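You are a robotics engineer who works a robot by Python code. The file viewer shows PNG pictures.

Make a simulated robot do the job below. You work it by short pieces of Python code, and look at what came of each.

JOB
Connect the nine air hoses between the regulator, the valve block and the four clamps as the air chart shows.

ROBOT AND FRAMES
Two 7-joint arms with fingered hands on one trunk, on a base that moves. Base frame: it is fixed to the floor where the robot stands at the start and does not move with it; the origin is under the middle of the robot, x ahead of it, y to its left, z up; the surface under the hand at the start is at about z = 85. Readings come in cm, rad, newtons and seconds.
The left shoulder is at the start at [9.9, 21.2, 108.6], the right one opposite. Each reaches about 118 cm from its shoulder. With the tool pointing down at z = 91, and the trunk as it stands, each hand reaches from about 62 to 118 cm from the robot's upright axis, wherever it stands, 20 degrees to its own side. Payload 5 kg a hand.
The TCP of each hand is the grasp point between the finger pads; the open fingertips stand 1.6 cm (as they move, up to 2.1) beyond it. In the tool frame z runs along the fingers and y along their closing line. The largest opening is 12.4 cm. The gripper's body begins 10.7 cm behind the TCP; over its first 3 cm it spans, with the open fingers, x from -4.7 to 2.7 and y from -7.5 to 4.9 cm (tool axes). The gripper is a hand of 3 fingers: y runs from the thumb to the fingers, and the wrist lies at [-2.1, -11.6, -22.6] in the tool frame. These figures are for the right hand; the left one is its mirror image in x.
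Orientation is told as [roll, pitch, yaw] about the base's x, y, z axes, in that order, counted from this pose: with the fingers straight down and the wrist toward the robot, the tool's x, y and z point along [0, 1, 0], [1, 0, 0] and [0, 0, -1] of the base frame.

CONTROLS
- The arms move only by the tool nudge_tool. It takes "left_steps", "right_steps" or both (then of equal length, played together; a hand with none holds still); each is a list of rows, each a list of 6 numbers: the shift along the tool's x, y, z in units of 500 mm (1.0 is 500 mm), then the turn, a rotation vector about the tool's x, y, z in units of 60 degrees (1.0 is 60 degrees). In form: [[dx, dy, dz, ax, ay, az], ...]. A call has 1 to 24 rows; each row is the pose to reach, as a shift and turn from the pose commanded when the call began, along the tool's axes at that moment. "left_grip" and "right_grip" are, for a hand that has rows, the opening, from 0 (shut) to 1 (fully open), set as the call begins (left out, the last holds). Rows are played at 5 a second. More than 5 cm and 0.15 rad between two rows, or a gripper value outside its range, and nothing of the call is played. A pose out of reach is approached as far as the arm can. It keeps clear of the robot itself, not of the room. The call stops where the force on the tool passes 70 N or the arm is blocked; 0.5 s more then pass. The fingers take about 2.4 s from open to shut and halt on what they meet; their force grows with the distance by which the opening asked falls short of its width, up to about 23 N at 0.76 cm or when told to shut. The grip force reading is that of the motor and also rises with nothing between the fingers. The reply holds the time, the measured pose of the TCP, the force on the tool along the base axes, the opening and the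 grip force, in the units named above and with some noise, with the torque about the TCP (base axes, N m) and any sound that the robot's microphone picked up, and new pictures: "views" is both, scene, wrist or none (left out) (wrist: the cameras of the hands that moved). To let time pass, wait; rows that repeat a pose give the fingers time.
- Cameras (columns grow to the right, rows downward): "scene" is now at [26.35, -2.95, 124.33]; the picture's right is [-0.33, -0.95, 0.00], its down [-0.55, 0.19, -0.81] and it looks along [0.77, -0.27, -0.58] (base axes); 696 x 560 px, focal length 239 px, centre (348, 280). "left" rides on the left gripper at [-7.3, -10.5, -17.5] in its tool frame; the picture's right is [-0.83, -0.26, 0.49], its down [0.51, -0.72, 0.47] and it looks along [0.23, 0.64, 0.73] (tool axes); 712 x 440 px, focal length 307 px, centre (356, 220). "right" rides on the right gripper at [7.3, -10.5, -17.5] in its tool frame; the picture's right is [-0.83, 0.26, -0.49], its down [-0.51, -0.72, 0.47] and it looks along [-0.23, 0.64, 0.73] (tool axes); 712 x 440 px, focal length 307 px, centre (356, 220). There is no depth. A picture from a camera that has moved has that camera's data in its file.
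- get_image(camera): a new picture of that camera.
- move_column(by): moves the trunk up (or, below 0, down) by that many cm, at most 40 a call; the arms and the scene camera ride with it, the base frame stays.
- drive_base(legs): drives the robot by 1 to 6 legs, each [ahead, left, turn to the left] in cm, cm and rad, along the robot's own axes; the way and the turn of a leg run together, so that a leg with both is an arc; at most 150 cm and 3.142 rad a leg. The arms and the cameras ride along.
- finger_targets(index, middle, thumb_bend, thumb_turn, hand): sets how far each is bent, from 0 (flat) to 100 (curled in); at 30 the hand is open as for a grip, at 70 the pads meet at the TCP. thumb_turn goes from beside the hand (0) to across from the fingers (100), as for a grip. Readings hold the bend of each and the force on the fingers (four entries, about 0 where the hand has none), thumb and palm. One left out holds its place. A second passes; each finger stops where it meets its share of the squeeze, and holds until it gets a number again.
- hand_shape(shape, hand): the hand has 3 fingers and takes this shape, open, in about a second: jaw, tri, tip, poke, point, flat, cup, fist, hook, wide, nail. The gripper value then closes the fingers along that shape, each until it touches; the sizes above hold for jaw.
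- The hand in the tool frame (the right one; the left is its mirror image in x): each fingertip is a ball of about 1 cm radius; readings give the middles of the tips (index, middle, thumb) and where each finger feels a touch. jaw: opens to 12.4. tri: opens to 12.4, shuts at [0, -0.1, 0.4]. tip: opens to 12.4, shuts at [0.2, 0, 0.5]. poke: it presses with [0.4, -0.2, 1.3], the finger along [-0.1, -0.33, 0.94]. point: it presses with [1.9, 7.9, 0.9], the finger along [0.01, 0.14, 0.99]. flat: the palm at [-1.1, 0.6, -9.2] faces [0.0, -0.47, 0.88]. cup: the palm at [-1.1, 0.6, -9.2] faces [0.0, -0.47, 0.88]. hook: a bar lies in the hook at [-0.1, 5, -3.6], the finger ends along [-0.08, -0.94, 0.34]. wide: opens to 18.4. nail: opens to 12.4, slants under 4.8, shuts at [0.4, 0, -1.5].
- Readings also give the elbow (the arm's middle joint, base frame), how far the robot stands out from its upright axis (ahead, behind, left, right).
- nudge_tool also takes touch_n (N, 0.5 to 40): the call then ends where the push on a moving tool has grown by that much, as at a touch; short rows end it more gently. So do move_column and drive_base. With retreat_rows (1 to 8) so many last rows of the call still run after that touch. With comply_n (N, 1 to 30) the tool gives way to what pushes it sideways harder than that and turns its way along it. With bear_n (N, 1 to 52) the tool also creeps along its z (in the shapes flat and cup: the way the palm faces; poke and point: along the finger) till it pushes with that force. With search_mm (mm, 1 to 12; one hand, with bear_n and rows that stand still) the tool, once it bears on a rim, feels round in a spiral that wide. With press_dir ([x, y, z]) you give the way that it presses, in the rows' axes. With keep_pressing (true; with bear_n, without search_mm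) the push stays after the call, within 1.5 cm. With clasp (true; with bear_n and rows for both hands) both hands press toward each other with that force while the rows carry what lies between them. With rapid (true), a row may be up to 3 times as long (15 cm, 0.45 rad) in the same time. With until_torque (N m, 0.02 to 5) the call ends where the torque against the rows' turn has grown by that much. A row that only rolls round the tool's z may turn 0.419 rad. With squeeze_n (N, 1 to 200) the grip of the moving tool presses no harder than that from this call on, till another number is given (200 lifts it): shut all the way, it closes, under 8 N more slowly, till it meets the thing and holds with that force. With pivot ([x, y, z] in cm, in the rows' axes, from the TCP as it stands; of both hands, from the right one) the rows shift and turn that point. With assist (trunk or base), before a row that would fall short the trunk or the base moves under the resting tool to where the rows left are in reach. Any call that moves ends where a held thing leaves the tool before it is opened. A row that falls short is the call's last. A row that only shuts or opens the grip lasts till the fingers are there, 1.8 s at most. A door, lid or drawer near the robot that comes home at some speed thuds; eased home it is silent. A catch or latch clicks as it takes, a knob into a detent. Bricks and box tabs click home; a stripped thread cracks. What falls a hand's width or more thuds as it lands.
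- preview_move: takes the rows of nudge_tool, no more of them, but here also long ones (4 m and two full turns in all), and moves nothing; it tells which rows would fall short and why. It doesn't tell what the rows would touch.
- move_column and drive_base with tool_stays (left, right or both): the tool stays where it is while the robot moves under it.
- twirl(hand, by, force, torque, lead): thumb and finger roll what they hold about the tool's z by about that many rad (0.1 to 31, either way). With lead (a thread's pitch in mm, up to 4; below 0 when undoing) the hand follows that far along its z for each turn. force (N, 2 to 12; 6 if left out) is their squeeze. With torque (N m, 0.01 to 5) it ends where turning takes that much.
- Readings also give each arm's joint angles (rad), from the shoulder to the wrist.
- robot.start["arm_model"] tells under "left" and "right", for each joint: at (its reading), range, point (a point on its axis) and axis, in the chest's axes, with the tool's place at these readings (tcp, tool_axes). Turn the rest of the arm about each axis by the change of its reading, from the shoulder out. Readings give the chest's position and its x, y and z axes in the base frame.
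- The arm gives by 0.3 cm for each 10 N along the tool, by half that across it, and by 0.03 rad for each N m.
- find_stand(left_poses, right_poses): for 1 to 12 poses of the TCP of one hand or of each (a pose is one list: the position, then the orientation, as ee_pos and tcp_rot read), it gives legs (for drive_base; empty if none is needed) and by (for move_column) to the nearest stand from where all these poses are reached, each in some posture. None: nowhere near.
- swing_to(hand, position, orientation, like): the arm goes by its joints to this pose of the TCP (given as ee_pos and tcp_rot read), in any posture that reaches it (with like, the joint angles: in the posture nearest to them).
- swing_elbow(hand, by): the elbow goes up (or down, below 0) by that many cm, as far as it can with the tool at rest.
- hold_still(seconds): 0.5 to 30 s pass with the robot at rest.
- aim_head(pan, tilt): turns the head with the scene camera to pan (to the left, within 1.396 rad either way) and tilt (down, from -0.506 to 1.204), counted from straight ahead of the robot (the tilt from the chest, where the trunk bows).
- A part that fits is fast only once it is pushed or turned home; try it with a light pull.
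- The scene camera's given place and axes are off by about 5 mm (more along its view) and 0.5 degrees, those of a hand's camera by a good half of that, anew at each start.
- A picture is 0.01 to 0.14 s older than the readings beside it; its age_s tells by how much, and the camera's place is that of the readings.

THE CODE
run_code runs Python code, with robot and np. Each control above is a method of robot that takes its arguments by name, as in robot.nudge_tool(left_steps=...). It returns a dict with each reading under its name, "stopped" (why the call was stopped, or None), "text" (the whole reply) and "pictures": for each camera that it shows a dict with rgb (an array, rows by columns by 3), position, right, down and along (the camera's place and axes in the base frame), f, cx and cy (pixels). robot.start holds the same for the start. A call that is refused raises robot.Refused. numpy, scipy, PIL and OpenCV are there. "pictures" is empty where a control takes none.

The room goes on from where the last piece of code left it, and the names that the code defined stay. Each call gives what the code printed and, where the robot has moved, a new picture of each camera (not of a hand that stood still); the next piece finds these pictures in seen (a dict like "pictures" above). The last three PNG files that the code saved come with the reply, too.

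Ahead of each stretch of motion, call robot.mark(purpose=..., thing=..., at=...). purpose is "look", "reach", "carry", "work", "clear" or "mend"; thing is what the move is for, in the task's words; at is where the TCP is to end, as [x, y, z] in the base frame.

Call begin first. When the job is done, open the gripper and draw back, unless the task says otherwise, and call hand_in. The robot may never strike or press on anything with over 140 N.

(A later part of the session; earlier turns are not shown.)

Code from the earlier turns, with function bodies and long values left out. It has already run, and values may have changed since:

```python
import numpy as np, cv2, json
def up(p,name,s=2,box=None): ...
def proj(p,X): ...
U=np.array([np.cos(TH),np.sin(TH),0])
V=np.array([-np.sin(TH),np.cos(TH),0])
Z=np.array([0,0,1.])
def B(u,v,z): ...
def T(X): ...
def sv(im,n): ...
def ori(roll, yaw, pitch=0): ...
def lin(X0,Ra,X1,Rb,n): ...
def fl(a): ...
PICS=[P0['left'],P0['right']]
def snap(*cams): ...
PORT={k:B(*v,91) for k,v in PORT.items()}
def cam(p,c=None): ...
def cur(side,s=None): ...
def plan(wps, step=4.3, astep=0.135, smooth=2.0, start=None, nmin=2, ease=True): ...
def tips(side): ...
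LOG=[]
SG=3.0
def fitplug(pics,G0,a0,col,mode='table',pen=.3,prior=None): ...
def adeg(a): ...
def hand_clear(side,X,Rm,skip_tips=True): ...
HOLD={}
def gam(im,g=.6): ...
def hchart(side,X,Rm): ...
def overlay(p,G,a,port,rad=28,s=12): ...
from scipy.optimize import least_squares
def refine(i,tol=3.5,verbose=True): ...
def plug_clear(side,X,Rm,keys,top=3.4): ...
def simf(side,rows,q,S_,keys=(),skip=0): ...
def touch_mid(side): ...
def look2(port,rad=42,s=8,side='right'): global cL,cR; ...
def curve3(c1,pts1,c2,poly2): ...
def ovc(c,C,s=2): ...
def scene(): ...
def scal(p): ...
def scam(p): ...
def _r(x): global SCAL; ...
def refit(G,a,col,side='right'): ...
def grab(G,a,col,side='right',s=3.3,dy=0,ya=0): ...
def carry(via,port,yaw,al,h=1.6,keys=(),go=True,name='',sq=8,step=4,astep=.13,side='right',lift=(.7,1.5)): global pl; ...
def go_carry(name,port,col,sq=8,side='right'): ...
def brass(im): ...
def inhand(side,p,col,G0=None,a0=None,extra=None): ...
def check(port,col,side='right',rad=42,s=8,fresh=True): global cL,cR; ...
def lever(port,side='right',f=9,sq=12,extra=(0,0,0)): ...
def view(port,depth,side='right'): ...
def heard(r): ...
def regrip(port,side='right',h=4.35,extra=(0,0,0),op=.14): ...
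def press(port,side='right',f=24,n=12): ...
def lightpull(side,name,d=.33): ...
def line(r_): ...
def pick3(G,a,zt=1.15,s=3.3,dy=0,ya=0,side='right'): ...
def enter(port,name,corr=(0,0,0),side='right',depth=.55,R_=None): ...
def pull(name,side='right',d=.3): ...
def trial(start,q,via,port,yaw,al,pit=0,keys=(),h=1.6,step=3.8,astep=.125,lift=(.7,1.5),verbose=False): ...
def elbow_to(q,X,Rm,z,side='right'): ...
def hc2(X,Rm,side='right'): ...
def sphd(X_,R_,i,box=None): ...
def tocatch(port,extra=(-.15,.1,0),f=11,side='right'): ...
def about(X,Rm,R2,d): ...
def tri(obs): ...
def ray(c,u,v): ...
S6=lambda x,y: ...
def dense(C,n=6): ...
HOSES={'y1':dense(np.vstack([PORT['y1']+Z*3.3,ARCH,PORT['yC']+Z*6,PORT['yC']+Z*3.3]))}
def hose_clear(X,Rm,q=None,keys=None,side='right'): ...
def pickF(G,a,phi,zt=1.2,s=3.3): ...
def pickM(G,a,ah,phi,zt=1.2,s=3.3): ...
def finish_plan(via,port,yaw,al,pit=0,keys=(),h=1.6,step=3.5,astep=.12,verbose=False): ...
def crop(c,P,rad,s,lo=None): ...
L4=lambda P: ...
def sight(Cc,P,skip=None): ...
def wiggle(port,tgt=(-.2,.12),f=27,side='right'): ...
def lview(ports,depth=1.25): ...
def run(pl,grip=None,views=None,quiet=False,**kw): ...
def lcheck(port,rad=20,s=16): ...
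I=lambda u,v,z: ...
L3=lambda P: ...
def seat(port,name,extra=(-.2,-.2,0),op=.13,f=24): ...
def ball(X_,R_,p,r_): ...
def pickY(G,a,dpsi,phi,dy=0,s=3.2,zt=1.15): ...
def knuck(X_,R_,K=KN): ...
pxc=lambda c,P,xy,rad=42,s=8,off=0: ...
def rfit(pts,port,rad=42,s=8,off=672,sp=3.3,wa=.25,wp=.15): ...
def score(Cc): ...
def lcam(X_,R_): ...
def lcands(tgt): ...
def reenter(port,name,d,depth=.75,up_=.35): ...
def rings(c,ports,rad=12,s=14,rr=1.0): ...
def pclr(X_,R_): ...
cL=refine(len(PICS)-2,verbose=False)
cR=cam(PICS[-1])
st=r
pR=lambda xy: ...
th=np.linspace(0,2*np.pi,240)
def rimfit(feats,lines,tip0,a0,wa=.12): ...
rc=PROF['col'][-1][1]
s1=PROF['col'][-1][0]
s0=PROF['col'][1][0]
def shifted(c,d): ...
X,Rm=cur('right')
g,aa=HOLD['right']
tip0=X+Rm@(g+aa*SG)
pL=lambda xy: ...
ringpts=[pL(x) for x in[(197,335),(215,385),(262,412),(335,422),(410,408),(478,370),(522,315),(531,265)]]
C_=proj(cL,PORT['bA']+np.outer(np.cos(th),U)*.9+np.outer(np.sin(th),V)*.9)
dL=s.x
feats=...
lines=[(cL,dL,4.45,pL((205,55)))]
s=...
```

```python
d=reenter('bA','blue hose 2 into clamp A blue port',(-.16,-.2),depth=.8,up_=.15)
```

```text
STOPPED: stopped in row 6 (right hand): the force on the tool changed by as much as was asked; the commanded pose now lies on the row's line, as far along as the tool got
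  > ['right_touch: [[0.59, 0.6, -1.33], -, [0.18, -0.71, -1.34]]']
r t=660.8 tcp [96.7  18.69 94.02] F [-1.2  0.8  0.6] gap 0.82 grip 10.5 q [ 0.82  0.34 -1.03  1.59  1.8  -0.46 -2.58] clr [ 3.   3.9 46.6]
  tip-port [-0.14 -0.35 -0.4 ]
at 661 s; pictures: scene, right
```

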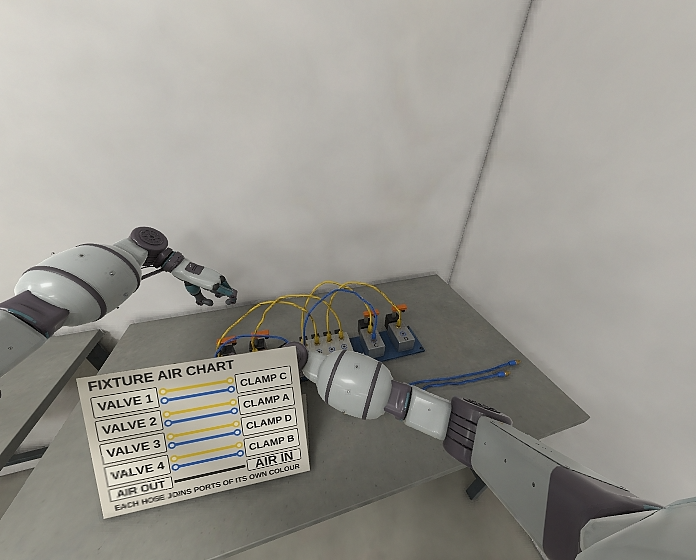

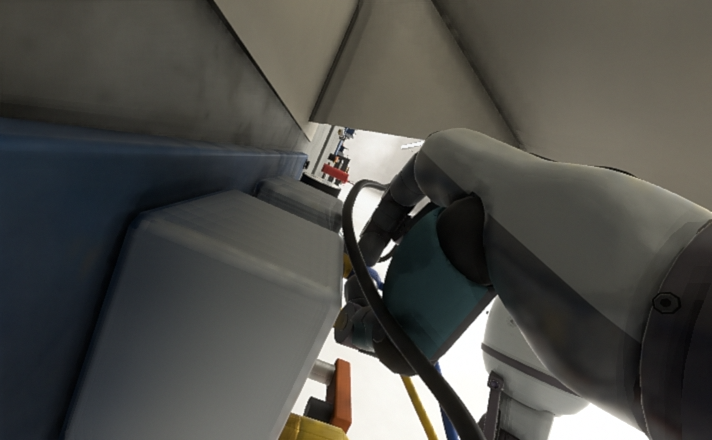

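```python
tocatch('bA',extra=(-.3,-.16,0),f=12)
snap('left');c=refine(len(PICS)-1,verbose=False);sv(crop(c,PORT['bA']+Z*1.5,34,10),'b.png')
```

```text
lever by [-0.26  0.05  0.  ]
  > ['right_mean force: [-1.02, 0.9, 8.65]', 'right_touch: [[0.38, 0.58, -1.05], -, [-0.02, -0.65, -1.25]]']
r t=662.9 tcp [96.39 18.79 93.68] F [-0.9  0.9 10.5] gap 0.68 grip 17.8 q [ 0.81  0.33 -1.03  1.58  1.81 -0.47 -2.59] clr [ 2.6  4.  46.7]
right tips [ 0.61  1.32 -1.44] [ 0.09 -1.41 -1.72] world [94.37 18.79 93.35] [96.03 16.6  93.87] ff [15.7, 0.0, 0.0, 0.0, 15.0, 0.0]
pinch-port [-0.21 -0.03  2.65] F [-0.87  0.86 10.5 ] acts at [95.22 18.62 94.3 ] []
pic 261 left
at 663 s; pictures: scene, right, b.png
```

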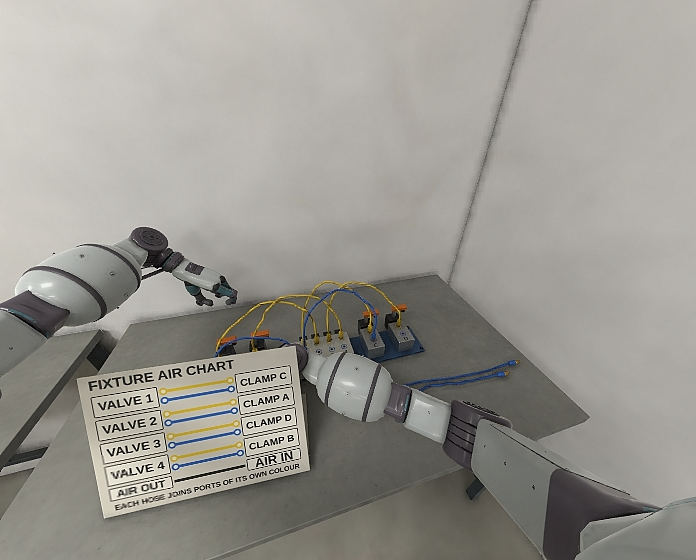

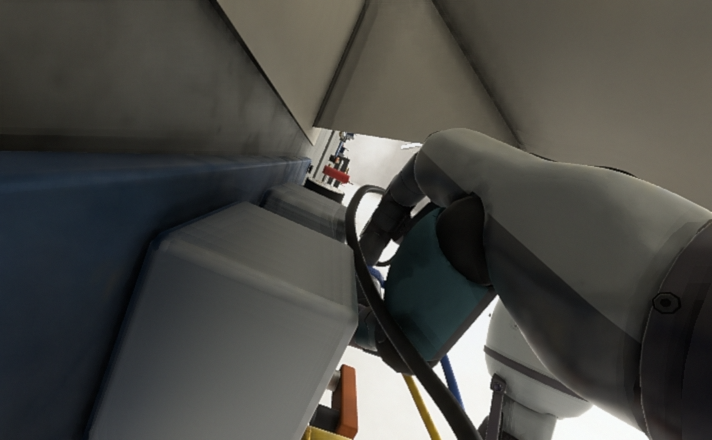

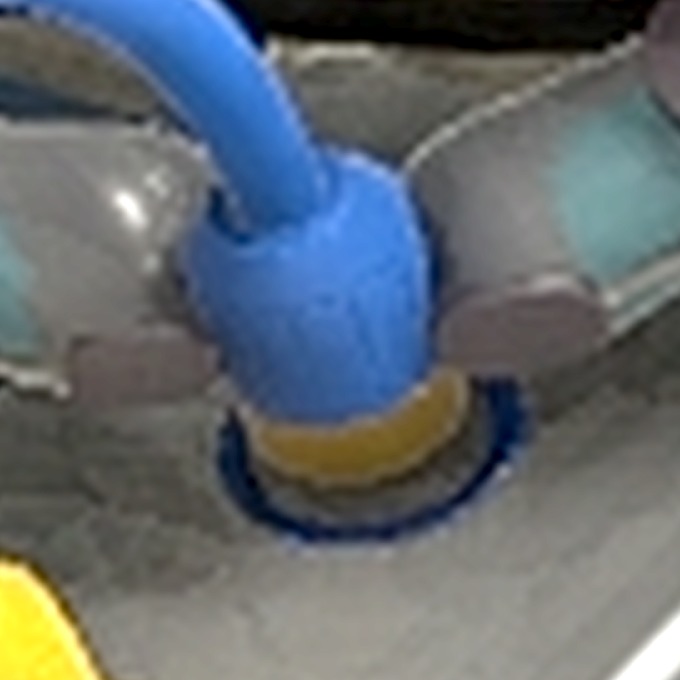

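```python
ok=seat('bA','blue hose 2 at clamp A',extra=(-.15,-.15,0),f=25)
snap('left');c=refine(len(PICS)-1,verbose=False);sv(np.hstack([crop(c,PORT['bA']+Z*1.5,34,10),crop(c,PORT['yA']+Z*1.5,34,10)]),'b.png');up({'rgb':gam(c['rgb'])},'c.png',3,(200,0,620,260))
```

```text
r t=664.1 tcp [96.52 18.99 95.47] F [-1.2  0.4  0.1] gap 1.75 grip 0.0 q [ 0.84  0.34 -1.04  1.61  1.76 -0.45 -2.51] clr [ 3.1  3.7 46.2]
  > ['right_mean force: [-2.35, 2.57, 24.23]', 'right_touch: [[1.28, 0.4, -1.34], -, [0.69, -0.65, -1.23]]', 'heard: snap']
r t=667.7 tcp [96.27 19.17 94.79] F [-2.5  3.  25.6] gap 0.19 grip 20.0 q [ 0.82  0.33 -1.03  1.59  1.78 -0.46 -2.55] clr [ 2.8  3.5 46.8]
right tips [ 1.14  1.   -1.51] [ 0.13 -1.14 -1.68] world [94.33 18.84 93.95] [95.75 17.21 94.92] ff [28.2, 0.0, 0.0, 0.0, 13.5, 0.1]
pinch-port [-0.5   0.12  2.98]
True F [-2.53  2.97 25.6 ] acts at [94.7  18.96 94.3 ]
STOPPED: stopped in row 4 (right hand): the force on the tool changed by as much as was asked; the commanded pose now lies on the row's line, as far along as the tool got
  > ['right_touch: [[0.97, 0.14, -1.34], -, [0.98, -0.76, -1.43]]']
r t=670.2 tcp [96.3  19.24 95.24] F [ 0.3 -1.3 -0.7] gap 0.02 grip 20.0 q [ 0.82  0.34 -1.03  1.61  1.76 -0.46 -2.52] clr [ 2.8  3.4 46.5]
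pull [] None
pic 262 left
at 670 s; pictures: scene, right, b.png, c.png
```

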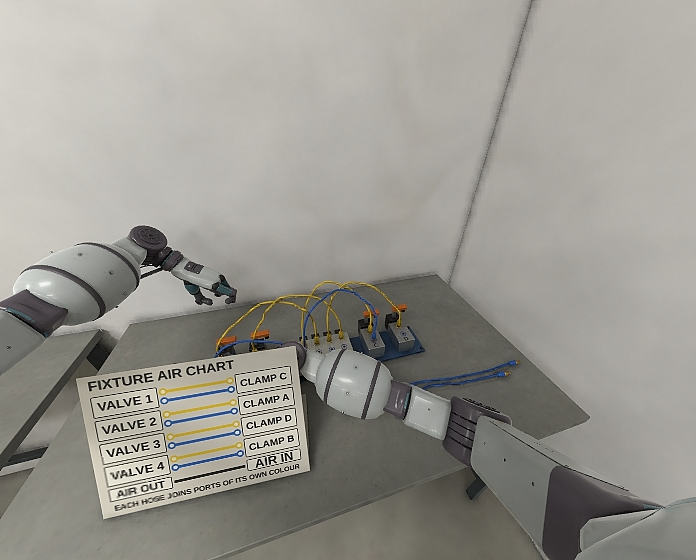

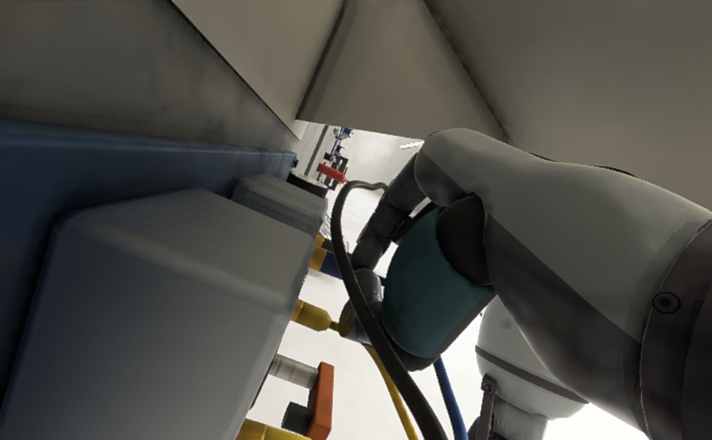

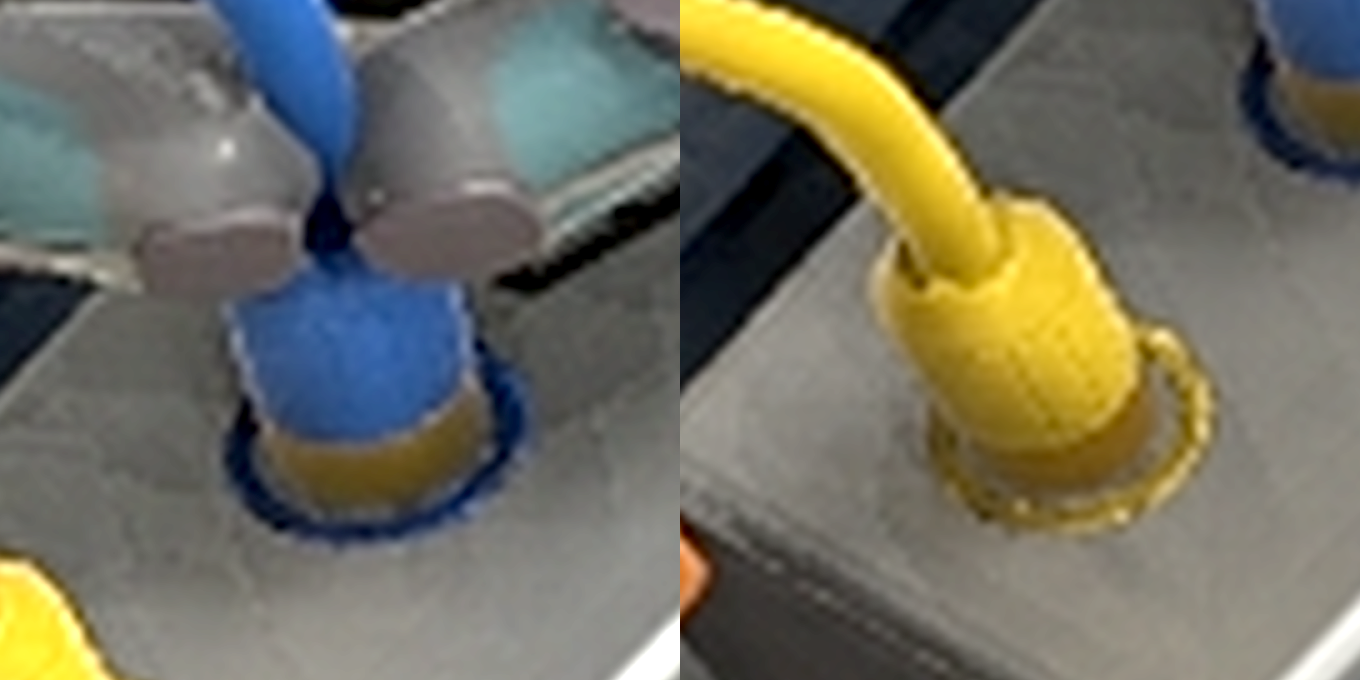

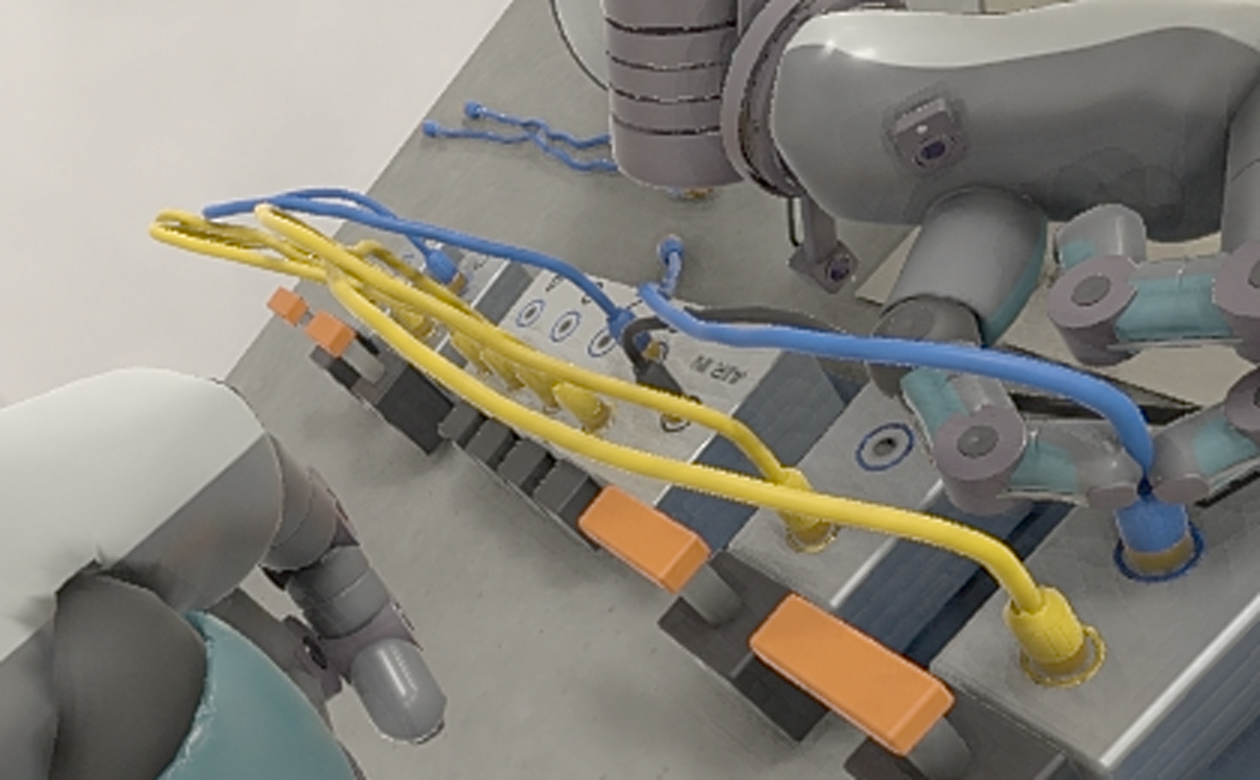

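```python
p=scene();sc=scam(p);up(p,'a.png',8,(200,300,340,390));snap('right');cR=cam(PICS[-1]);up({'rgb':gam(cR['rgb'])},'b.png',2);cL=c
```

```text
pic 263 right
at 670 s; pictures: a.png, b.png
```

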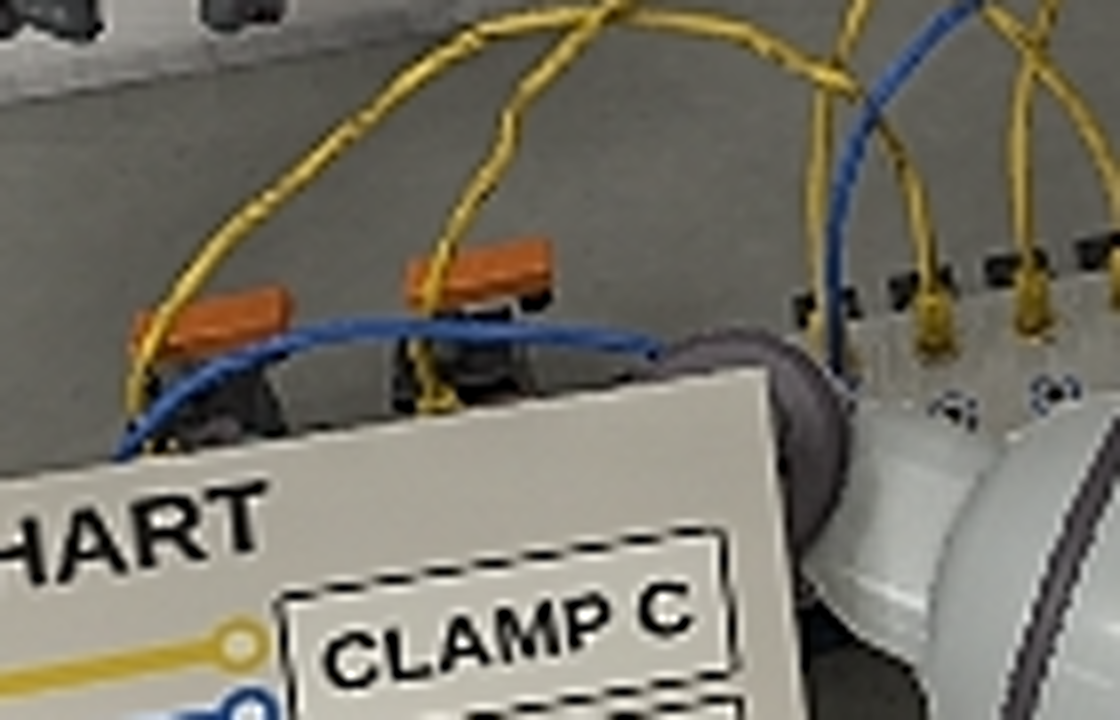

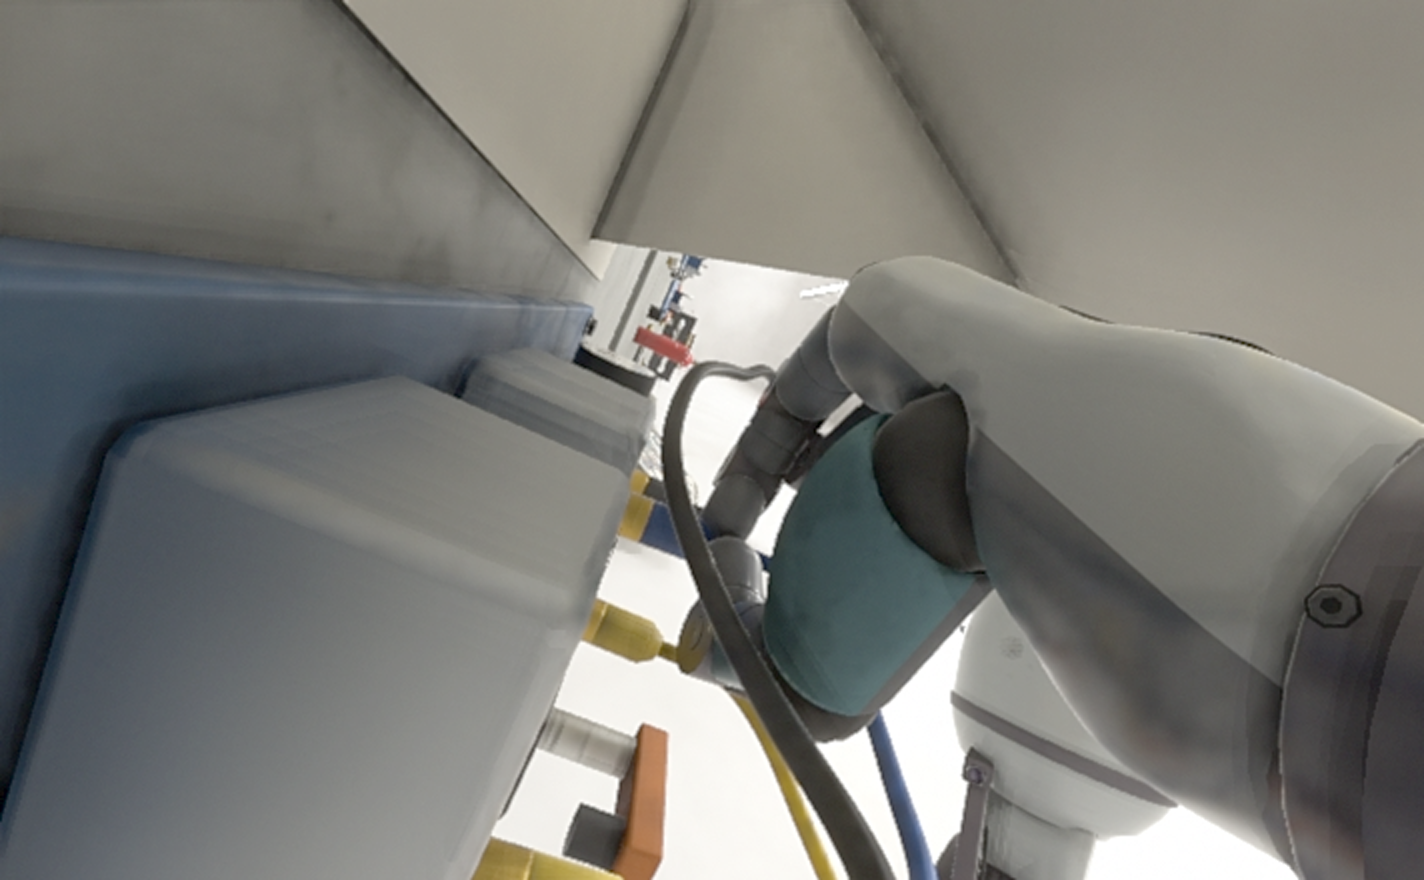

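```python
pLs=[np.array([200+x/3-.33,y/3-.33]) for x,y in [(1135,440),(1100,395),(1040,372),(960,355),(870,347),(790,338),(710,333)]]
pS=[np.array([200+x/8-.44,300+y/8-.44]) for x,y in [(105,490),(120,455),(170,400),(240,360),(330,333),(430,328),(540,335),(650,348),(730,375),(800,410)]]
H_=curve3(cL,pLs,sc,pS)
for z in(85.75,87,88.5):
    px=np.array([200+670/3,247/3]);d=cL['along']+cL['right']*(px[0]-cL['cx'])/cL['f']+cL['down']*(px[1]-cL['cy'])/cL['f'];print(T(cL['position']+d*(z-cL['position'][2])/d[2]))
```

```text
[96.  18.7 96.8] 0.4
[95.8 18.  98. ] 0.1
[96.2 17.1 99. ] 0.4
[96.8 15.7 99.9] 0.2
[ 97.5  13.6 100.4] 0.2
[ 97.9  11.  100.4] 0.2
[98.   6.8 99.5] 0.1
[ 86.93 -20.64  85.75]
[ 87.71 -18.62  87.  ]
[ 88.65 -16.18  88.5 ]
at 670 s; pictures: none, as the robot has not moved
```

```python
def dens(P,n=60):
    P=np.array(P,float);s=np.r_[0,np.cumsum(np.linalg.norm(np.diff(P,axis=0),axis=1))];t=np.linspace(0,s[-1],n);return np.stack([np.interp(t,s,P[:,k]) for k in range(3)],1)
HOSES['b2']=dens([B(*x) for x in[(95.75,18.05,96),(96,17.7,98),(96.8,15.7,99.9),(97.5,13.6,100.4),(97.9,11,100.4),(98,6.8,99.5),(97.3,0,97),(94.5,-6,93.5),(92.5,-10,91.3),(88,-18,87)]])
def pclr(X_,R_): return hchart('right',X_,R_)-1.3,hose_clear(X_,R_,keys=('b1','b2','y1','y2','y3','y4'))[0],hand_clear('right',X_,R_)[0],plug_clear('right',X_,R_,('bA','yB','IN','b1'))+.5
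X,Rm=cur('right');print(pclr(X,Rm))
for v,zs in[(17,(96,98)),(15,(98,100,102)),(12,(101,103,105)),(8,(103,105,107)),(2,(105,107,109))]:
    for z in zs:
        best=[]
        for u in np.arange(93,99,.5):
            for al in(45,55,62,70,78):
                for yaw in(122,128,134,140):
                    X_,R_=B(u,v,z),ori(-al,yaw);c_=pclr(X_,R_);best.append((round(float(min(c_)),1),float(u),al,yaw))
        best.sort(reverse=True);print(v,z,best[:3],[b for b in best if b[2]>=70][:2])
```

```text
(np.float64(1.4963166140229978), 0.3, 1.8, np.float64(0.3176440135359767))
17 96 [(2.4, 94.0, 70, 140), (2.2, 93.5, 70, 140), (2.0, 93.5, 62, 140)] [(2.4, 94.0, 70, 140), (2.2, 93.5, 70, 140)]
17 98 [(1.7, 93.5, 78, 140), (1.6, 94.5, 78, 134), (1.6, 94.0, 78, 140)] [(1.7, 93.5, 78, 140), (1.6, 94.5, 78, 134)]
15 98 [(1.4, 94.5, 78, 134), (1.4, 94.5, 70, 134), (1.3, 94.0, 70, 140)] [(1.4, 94.5, 78, 134), (1.4, 94.5, 70, 134)]
15 100 [(1.1, 94.5, 78, 134), (1.1, 94.0, 78, 140), (1.0, 95.5, 45, 128)] [(1.1, 94.5, 78, 134), (1.1, 94.0, 78, 140)]
15 102 [(1.6, 96.5, 45, 134), (1.6, 96.0, 45, 140), (1.5, 98.0, 45, 140)] [(1.3, 95.5, 70, 140), (1.3, 95.0, 78, 140)]
12 101 [(1.5, 95.5, 45, 140), (1.4, 95.5, 62, 140), (1.4, 95.5, 55, 140)] [(1.3, 95.0, 70, 140), (1.2, 95.5, 70, 134)]
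12 103 [(2.6, 97.0, 45, 140), (2.5, 98.0, 45, 140), (2.5, 97.5, 45, 140)] [(2.0, 97.0, 70, 140), (1.9, 98.0, 70, 140)]
12 105 [(4.0, 98.5, 45, 140), (3.8, 98.5, 45, 134), (3.7, 98.5, 45, 128)] [(2.9, 98.5, 70, 140), (2.7, 98.0, 78, 140)]
8 103 [(3.3, 97.5, 45, 140), (3.1, 98.0, 45, 140), (3.1, 97.5, 45, 134)] [(2.8, 97.5, 70, 140), (2.6, 98.0, 70, 140)]
8 105 [(4.2, 98.5, 45, 140), (4.0, 98.5, 45, 134), (3.9, 98.5, 45, 128)] [(3.3, 98.5, 78, 140), (3.1, 98.5, 70, 140)]
8 107 [(4.2, 98.5, 45, 140), (4.0, 98.5, 45, 134), (3.9, 98.5, 45, 128)] [(2.8, 98.5, 70, 140), (2.6, 98.5, 78, 140)]
2 105 [(4.3, 98.5, 45, 134), (4.2, 98.5, 45, 128), (4.1, 98.5, 55, 140)] [(3.3, 98.5, 70, 140), (3.1, 98.0, 78, 140)]
2 107 [(4.3, 98.5, 45, 134), (4.2, 98.5, 45, 140), (4.2, 98.5, 45, 128)] [(3.1, 98.5, 70, 140), (3.0, 98.5, 78, 140)]
2 109 [(5.0, 98.5, 45, 140), (4.9, 98.5, 45, 134), (4.7, 98.5, 45, 128)] [(3.3, 98.5, 70, 140), (2.8, 98.5, 78, 140)]
at 670 s; pictures: none, as the robot has not moved
```

```python
X,Rm=cur('right');q=np.array(st['right_joint angles'])
W=[(B(95.3,17.4,95.9),ori(-77,133)),(B(94.9,15,99),ori(-72,136)),(B(96.2,12,103),ori(-60,138)),(B(97.5,3,106),ori(-52,132)),(B(95,-8,106),ori(-48,126)),(B(90,-17,101),ori(-45,125))]
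pl=plan({'right':W},step=3.4,astep=.11,smooth=1.6)
qq=q
for x in pl['right']:
    s3=simf('right',[x],qq,st,('yB','IN','b1'));qq=s3['q'];print(T(x[0]).round(1),s3['cl'],s3['hb'],round(sphd(*x,17),1),hose_clear(*x,qq,keys=('b1','b2','y1','y2','y3','y4')),s3['mg'])
s_=simf('right',pl['right'],q,st);print(s_)
```

```text
[95.9 18.4 95.6] [ 3.2  4.  45.4] 2.0 2.0 (0.9, 0) 0.53
[95.2 16.3 97.4] [ 3.7  4.3 42.7] 3.6 3.6 (1.4, 9) 0.66
[95.2 14.5 99.7] [ 3.   4.9 40.8] 6.7 6.7 (0.4, 9) 0.79
[ 95.8  12.9 101.8] [ 2.5  6.3 39.8] 7.8 10.4 (1.5, 8) 0.79
[ 96.4  10.6 103.4] [ 2.4  8.8 38.5] 8.9 13.4 (3.1, 8) 0.78
[ 96.8   7.5 104.5] [ 2.8 11.4 36.4] 9.0 15.5 (4.8, 8) 0.75
[ 97.2   4.4 105.5] [ 3.5 14.2 34.4] 9.0 17.4 (6.1, 9) 0.73
[ 97.1   1.1 106. ] [ 3.7 16.5 32.1] 9.0 18.6 (5.7, 9) 0.69
[ 96.3  -2.1 106. ] [ 3.2 18.7 29.6] 9.0 19.2 (4.5, 9) 0.65
[ 95.6  -5.4 106. ] [ 2.7 21.1 27.3] 9.0 19.9 (4.8, 9) 0.62
[ 94.6  -8.5 105.5] [ 3.4 23.3 25.2] 9.0 20.1 (6.2, 8) 0.58
[ 93.2 -11.2 104.2] [ 4.6 25.1 23.3] 9.0 19.7 (7.6, 9) 0.56
[ 91.8 -13.8 102.8] [ 6.5 27.  21.6] 9.0 19.2 (8.7, 9) 0.54
[ 90.5 -16.2 101.5] [ 8.5 28.8 20.2] 9.0 19.0 (9.9, 9) 0.52
[ 90. -17. 101.] [ 9.3 29.5 19.7] 9.0 19.0 (9.5, 9) 0.52
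{'q': array([ 1.04,  1.04, -1.07,  1.99,  1.86, -0.81, -1.87]), 'mg': np.float64(0.52), 'cl': array([ 2.4,  4. , 19.7]), 'dq': np.float64(0.14), 'bad': 0, 'hb': 2.0, 'pc': 9, 'n': 15, 'elb': array([ 53., -66., 119.])}
at 670 s; pictures: none, as the robot has not moved
```

```python
robot.mark(purpose='clear',thing='blue hose 2 at clamp A',at=fl(W[2][0]))
r=run({'right':[(X,Rm)]*2+pl['right'][:5]},grip={'right':.13},quiet=True)
robot.mark(purpose='reach',thing='blue hose 2, free plug',at=fl(W[-1][0]))
r=run({'right':pl['right'][5:]},grip={'right':.18})
snap('left','right');cL=refine(len(PICS)-2,verbose=True);cR=cam(PICS[-1]);up({'rgb':gam(cL['rgb'])},'c.png',3,(200,0,620,260));p=scene();sc=scam(p);up(p,'a.png',5,(200,270,440,430))
```

```text
r t=675.3 tcp [ 90.42 -17.12 100.91] F [ 0.1 -0.4 -0.1] gap 1.99 grip 0.0 q [ 1.03  1.04 -1.05  1.99  1.86 -0.82 -1.89] clr [ 9.4 29.6 19.8]
pic 264 left
pic 265 right
refine 264 [ 0.87 -0.41 -0.33 -0.45  0.    0.44] [('b3', [-0.0, -0.0]), ('b4', [0.2, 0.0]), ('bB', [-0.1, 0.0])]
at 675 s; pictures: scene, right, c.png, a.png
```

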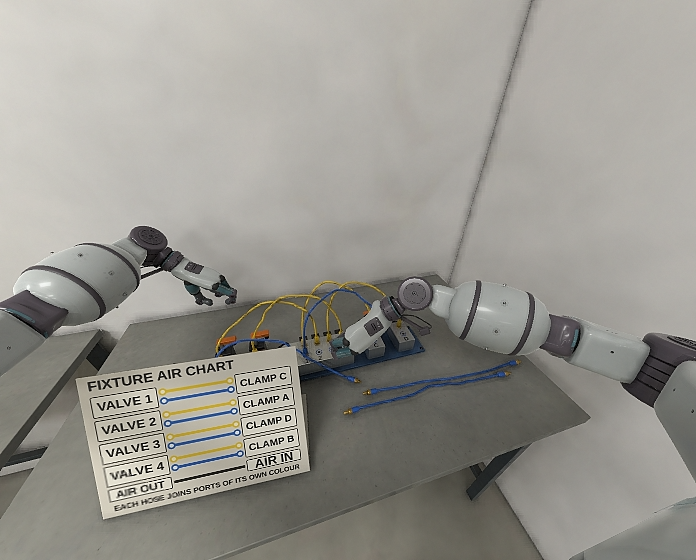

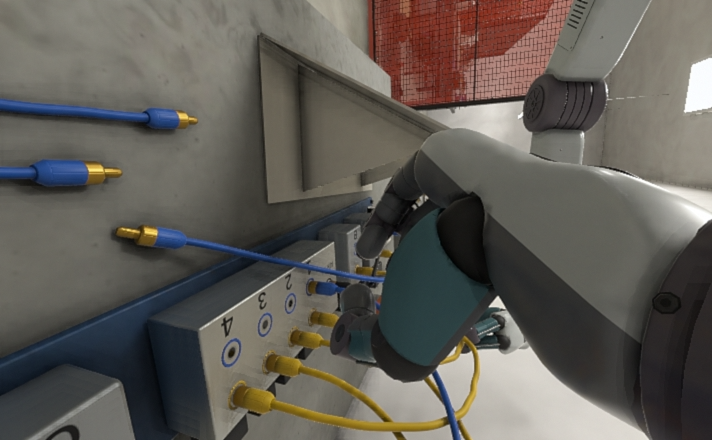

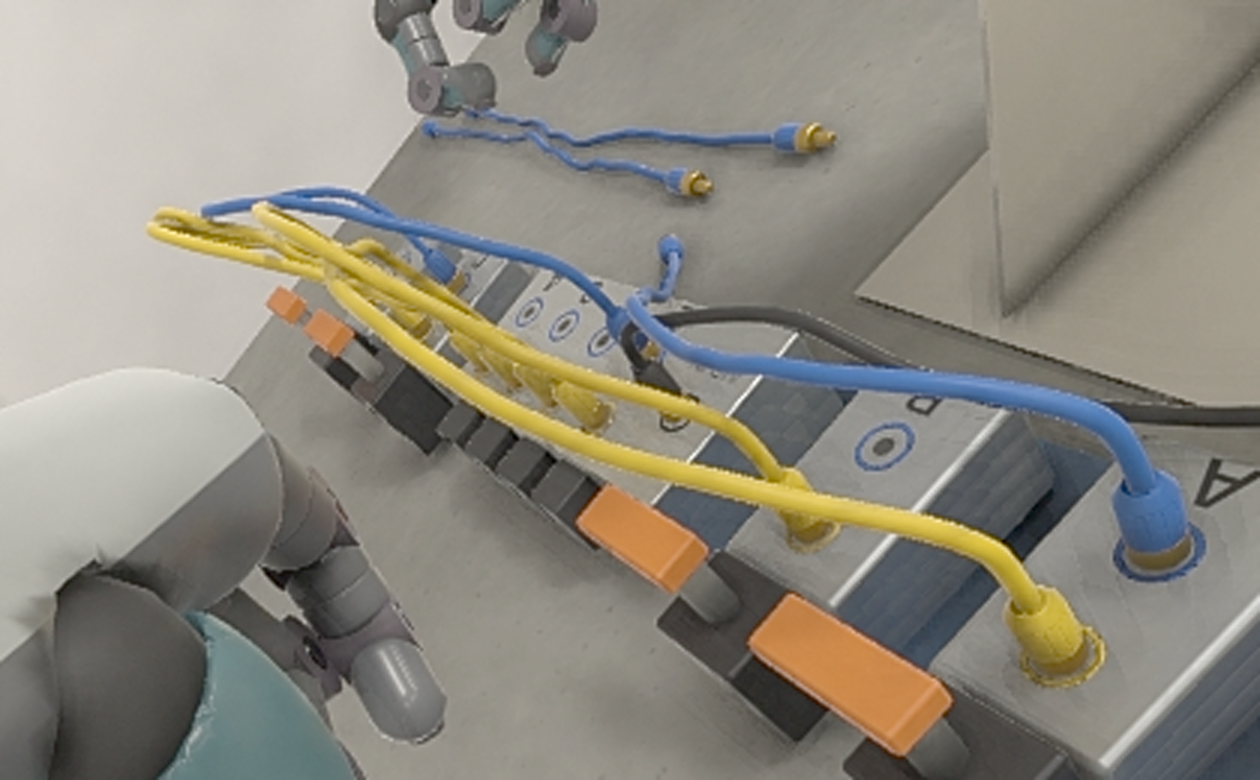

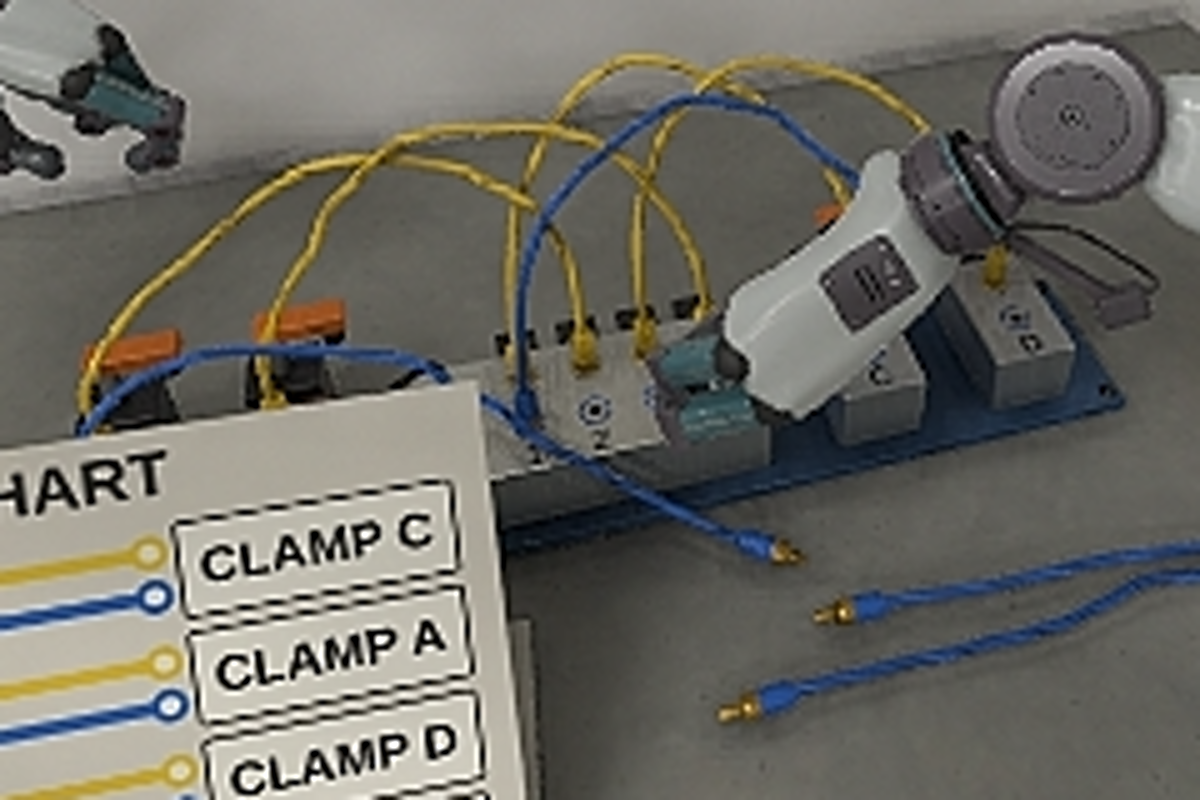

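```python
tp,e1=tri([(cR,116,232),(sc,200+806/5-.4,270+557/5-.4)]);tl,e2=tri([(cR,187,240),(sc,200+733/5-.4,270+537/5-.4),(cL,200+670/3,250/3)]);print(T(tp),T(tl),e1,e2)
a0=(tp-tl)/np.linalg.norm(tp-tl);G0=tp-a0*SG
G,a,ov,s=fitplug([cR,cL],G0,a0,'b',mode='free',prior=lambda G_,a_:3*((G_+a_*SG)[2]-85.25)**2);print(T(G),T(a),T(G+a*SG),adeg(a));sv(ov,'a.png')
q=np.array(st['right_joint angles']);X,Rm=cur('right')
for dpsi in(0,):
    for phi in(0,-10,-20,-30,10,20,30):
        pk=pickY(G,a,dpsi,phi,0,3.3,1.25);s2=simf('right',lin(X,Rm,*pk,8),q,st)
        print(dpsi,phi,T(pk[0]).round(1),hand_clear('right',*pk),knuck(*pk),round(sphd(*pk,9),1),hose_clear(*pk,s2['q'],keys=('b1','y1','y3','y4')),plug_clear('right',*pk,('bC','yC','y4')).round(1),s2['q'],s2['mg'],s2['bad'])
```

```text
[ 86.2  -22.76  85.28] [ 87.79 -18.49  86.78] [array([0.53, 0.44]), array([0.08, 0.13])] [array([1.31, 0.4 ]), array([0.35, 0.01]), array([0.39, 0.21])]
[ 87.18 -20.07  86.11] [-0.37 -0.88 -0.3 ] [ 86.08 -22.71  85.21] -112.71238783804932
0 0 [ 87.5 -19.   85.1] (-0.3, 10, 0) (0.0, 92.81) 0.4 (0.3, 16) 5.3 [ 1.17  0.75 -1.29  1.57  1.84 -1.46 -2.16] 0.55 0
0 -10 [ 87.2 -19.   85.2] (-1.0, 10, 0) (0.0, 93.09) 0.1 (-3.4, 16) 3.3 [ 1.17  0.69 -1.28  1.43  1.97 -1.6  -2.24] 0.41 0
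0 -20 [ 87.1 -18.9  85.3] (-1.4, 10, 0) (0.0, 93.26) -0.5 (-4.7, 16) 1.7 [ 1.17  0.62 -1.28  1.27  2.08 -1.75 -2.31] 0.26 0
0 -30 [ 86.9 -18.9  85.4] (-2.0, 16, 10) (0.0, 93.29) -1.2 (-2.7, 19) -0.6 [ 1.17  0.54 -1.29  1.1   2.17 -1.91 -2.37] 0.1 0
0 10 [ 87.7 -19.1  85.1] (0.7, 10, 0) (0.2, 92.4) 0.9 (4.3, 16) 7.1 [ 1.16  0.8  -1.31  1.7   1.69 -1.34 -2.05] 0.56 0
0 20 [ 87.9 -19.2  85.2] (0.6, 1, 16) (0.69, 91.91) 1.4 (8.3, 16) 8.1 [ 1.16  0.84 -1.33  1.82  1.5  -1.23 -1.92] 0.55 0
0 30 [ 88.  -19.3  85.2] (0.0, 1, 16) (1.28, 91.32) 2.1 (9.6, 10) 9.0 [ 1.15  0.86 -1.36  1.93  1.27 -1.17 -1.76] 0.54 0
at 675 s; pictures: a.png
```

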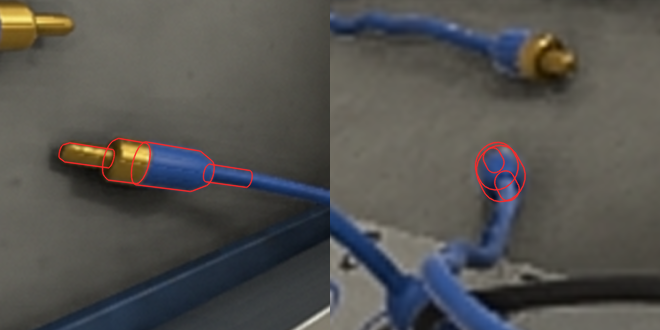

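```python
pk=pickY(G,a,0,15,0,3.3,1.22);hv=(pk[0]-pk[1][:,2]*3.8,pk[1])
pl=plan({'right':[(hv[0]+Z*3+B(-.5,0,0),hv[1]),hv]},step=3.6,astep=.125);s_=simf('right',pl['right'],q,st);print(s_,min(hose_clear(*x,keys=('b1','b2')) for x in pl['right']))
robot.mark(purpose='reach',thing='blue hose 2, free plug',at=fl(pk[0]))
r=run(pl,grip={'right':.16})
snap('right');cR2=cam(PICS[-1]);G,a,ov,s=fitplug([cR2,cR],G,a,'b',mode='free',prior=lambda G_,a_:3*((G_+a_*SG)[2]-85.25)**2);print(T(G),T(a),T(G+a*SG),adeg(a));sv(ov,'a.png')
G1,a1,ov,s=fitplug([cR2],G,a,'b',mode='free',prior=lambda G_,a_:10*((G_+a_*SG)[2]-85.22)**2+10*(a_[2]+.3)**2);print(T(G1),T(a1));sv(ov,'b.png');tips('right')
```

```text
{'q': array([ 1.18,  0.86, -1.3 ,  1.84,  1.62, -1.31, -1.94]), 'mg': np.float64(0.53), 'cl': array([ 9.6, 21.6, 20. ]), 'dq': np.float64(0.09), 'bad': 0, 'hb': 2.8, 'pc': 9, 'n': 9, 'elb': array([ 61., -60., 118.])} (3.4, 0)
r t=677.4 tcp [ 86.22 -19.77  88.65] F [0.9 0.  0.2] gap 2.08 grip 0.1 q [ 1.19  0.86 -1.31  1.84  1.62 -1.31 -1.94] clr [11.7 21.5 25.3]
pic 266 right
[ 87.13 -20.17  86.05] [-0.37 -0.89 -0.25] [ 86.02 -22.85  85.3 ] -112.52482932297464
[ 87.06 -20.25  86.  ] [-0.35 -0.9  -0.25]
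right tips [ 0.48  2.   -1.43] [ 0.31 -2.12 -1.63] world [ 83.82 -19.54  89.35] [ 87.37 -21.25  90.58] ff [0.0, 0.0, 0.0, 0.1, 0.1, 0.1]
at 677 s; pictures: scene, right, a.png, b.png
```

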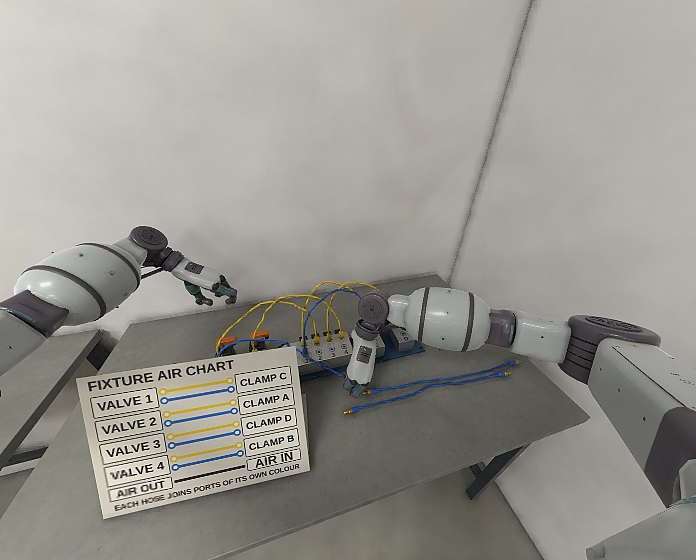

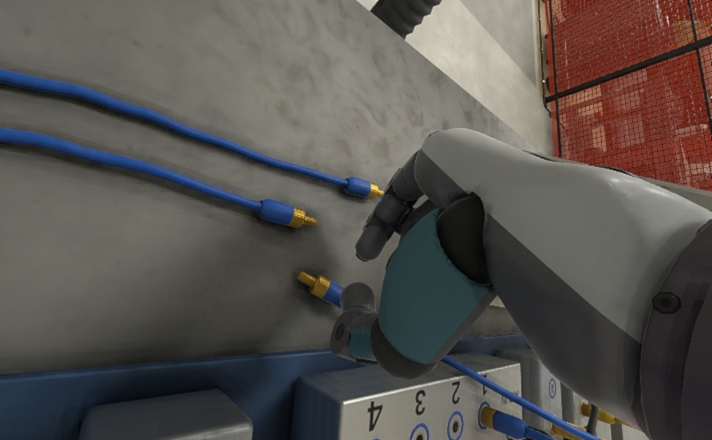

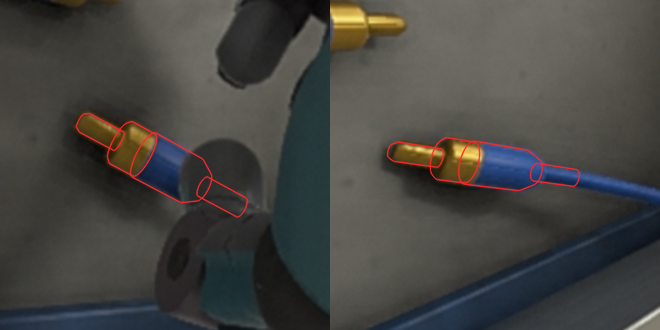

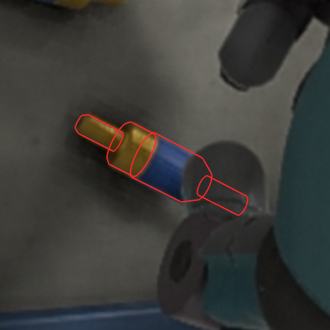

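```python
G=(G+G1)/2;pk=pickY(G,a,0,14,0,3.3,1.22);zt=pk[1][:,2];print(hand_clear('right',*pk),knuck(*pk),sphd(*pk,9))
r=run({'right':[(pk[0]-zt*d,pk[1]) for d in(2.4,1.3,.6,.25,0)]},touch_n=3);X,Rm=cur('right');print(Rm.T@(G-X))
r=run({'right':[cur('right')]*5},grip={'right':0},squeeze_n=6);tips('right')
snap('right');g,aa,_=inhand('right',PICS[-1],'b');X,Rm=cur('right');sv(overlay(cam(PICS[-1]),X+Rm@g,Rm@aa,PORT['b2'],42,8),'a.png')
```

```text
(0.9, 1, 16) (0.42, 92.18) 1.1375487174711707
STOPPED: stopped in row 5 (right hand): the force on the tool changed by as much as was asked; the commanded pose now lies on the row's line, as far along as the tool got
  > ['right_touch: [[0.96, 2.49, -0.54], -, -]']
r t=679.8 tcp [ 87.53 -19.23  85.22] F [-1.4 -0.3  0.5] gap 2.07 grip 0.0 q [ 1.18  0.8  -1.33  1.75  1.6  -1.33 -1.96] clr [12.4 20.6 27.4]
[ 0.83 -0.24 -1.02]
  > ['right_mean force: [-0.22, 0.01, 0.17]', 'right_touch: [[0.59, 0.45, -1.29], -, [0.36, -0.77, -1.27]]']
r t=681.7 tcp [ 87.54 -19.24  85.21] F [-0.5 -0.   1.3] gap 0.78 grip 5.9 q [ 1.18  0.8  -1.33  1.75  1.6  -1.33 -1.96] clr [12.4 20.6 27.4]
right tips [ 0.6   1.31 -1.33] [ 0.26 -1.74 -1.52] world [ 85.75 -19.38  86.  ] [ 88.46 -20.43  86.98] ff [4.7, 0.0, 0.0, 0.0, 4.5, 0.0]
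pic 267 right
inhand G [ 1.06 -0.26 -1.23] a [ 0.99 -0.12 -0.07] tip [ 4.03 -0.62 -1.43] touch [ 0.47 -0.16 -1.28] cost 2.72
at 682 s; pictures: scene, right, a.png
```

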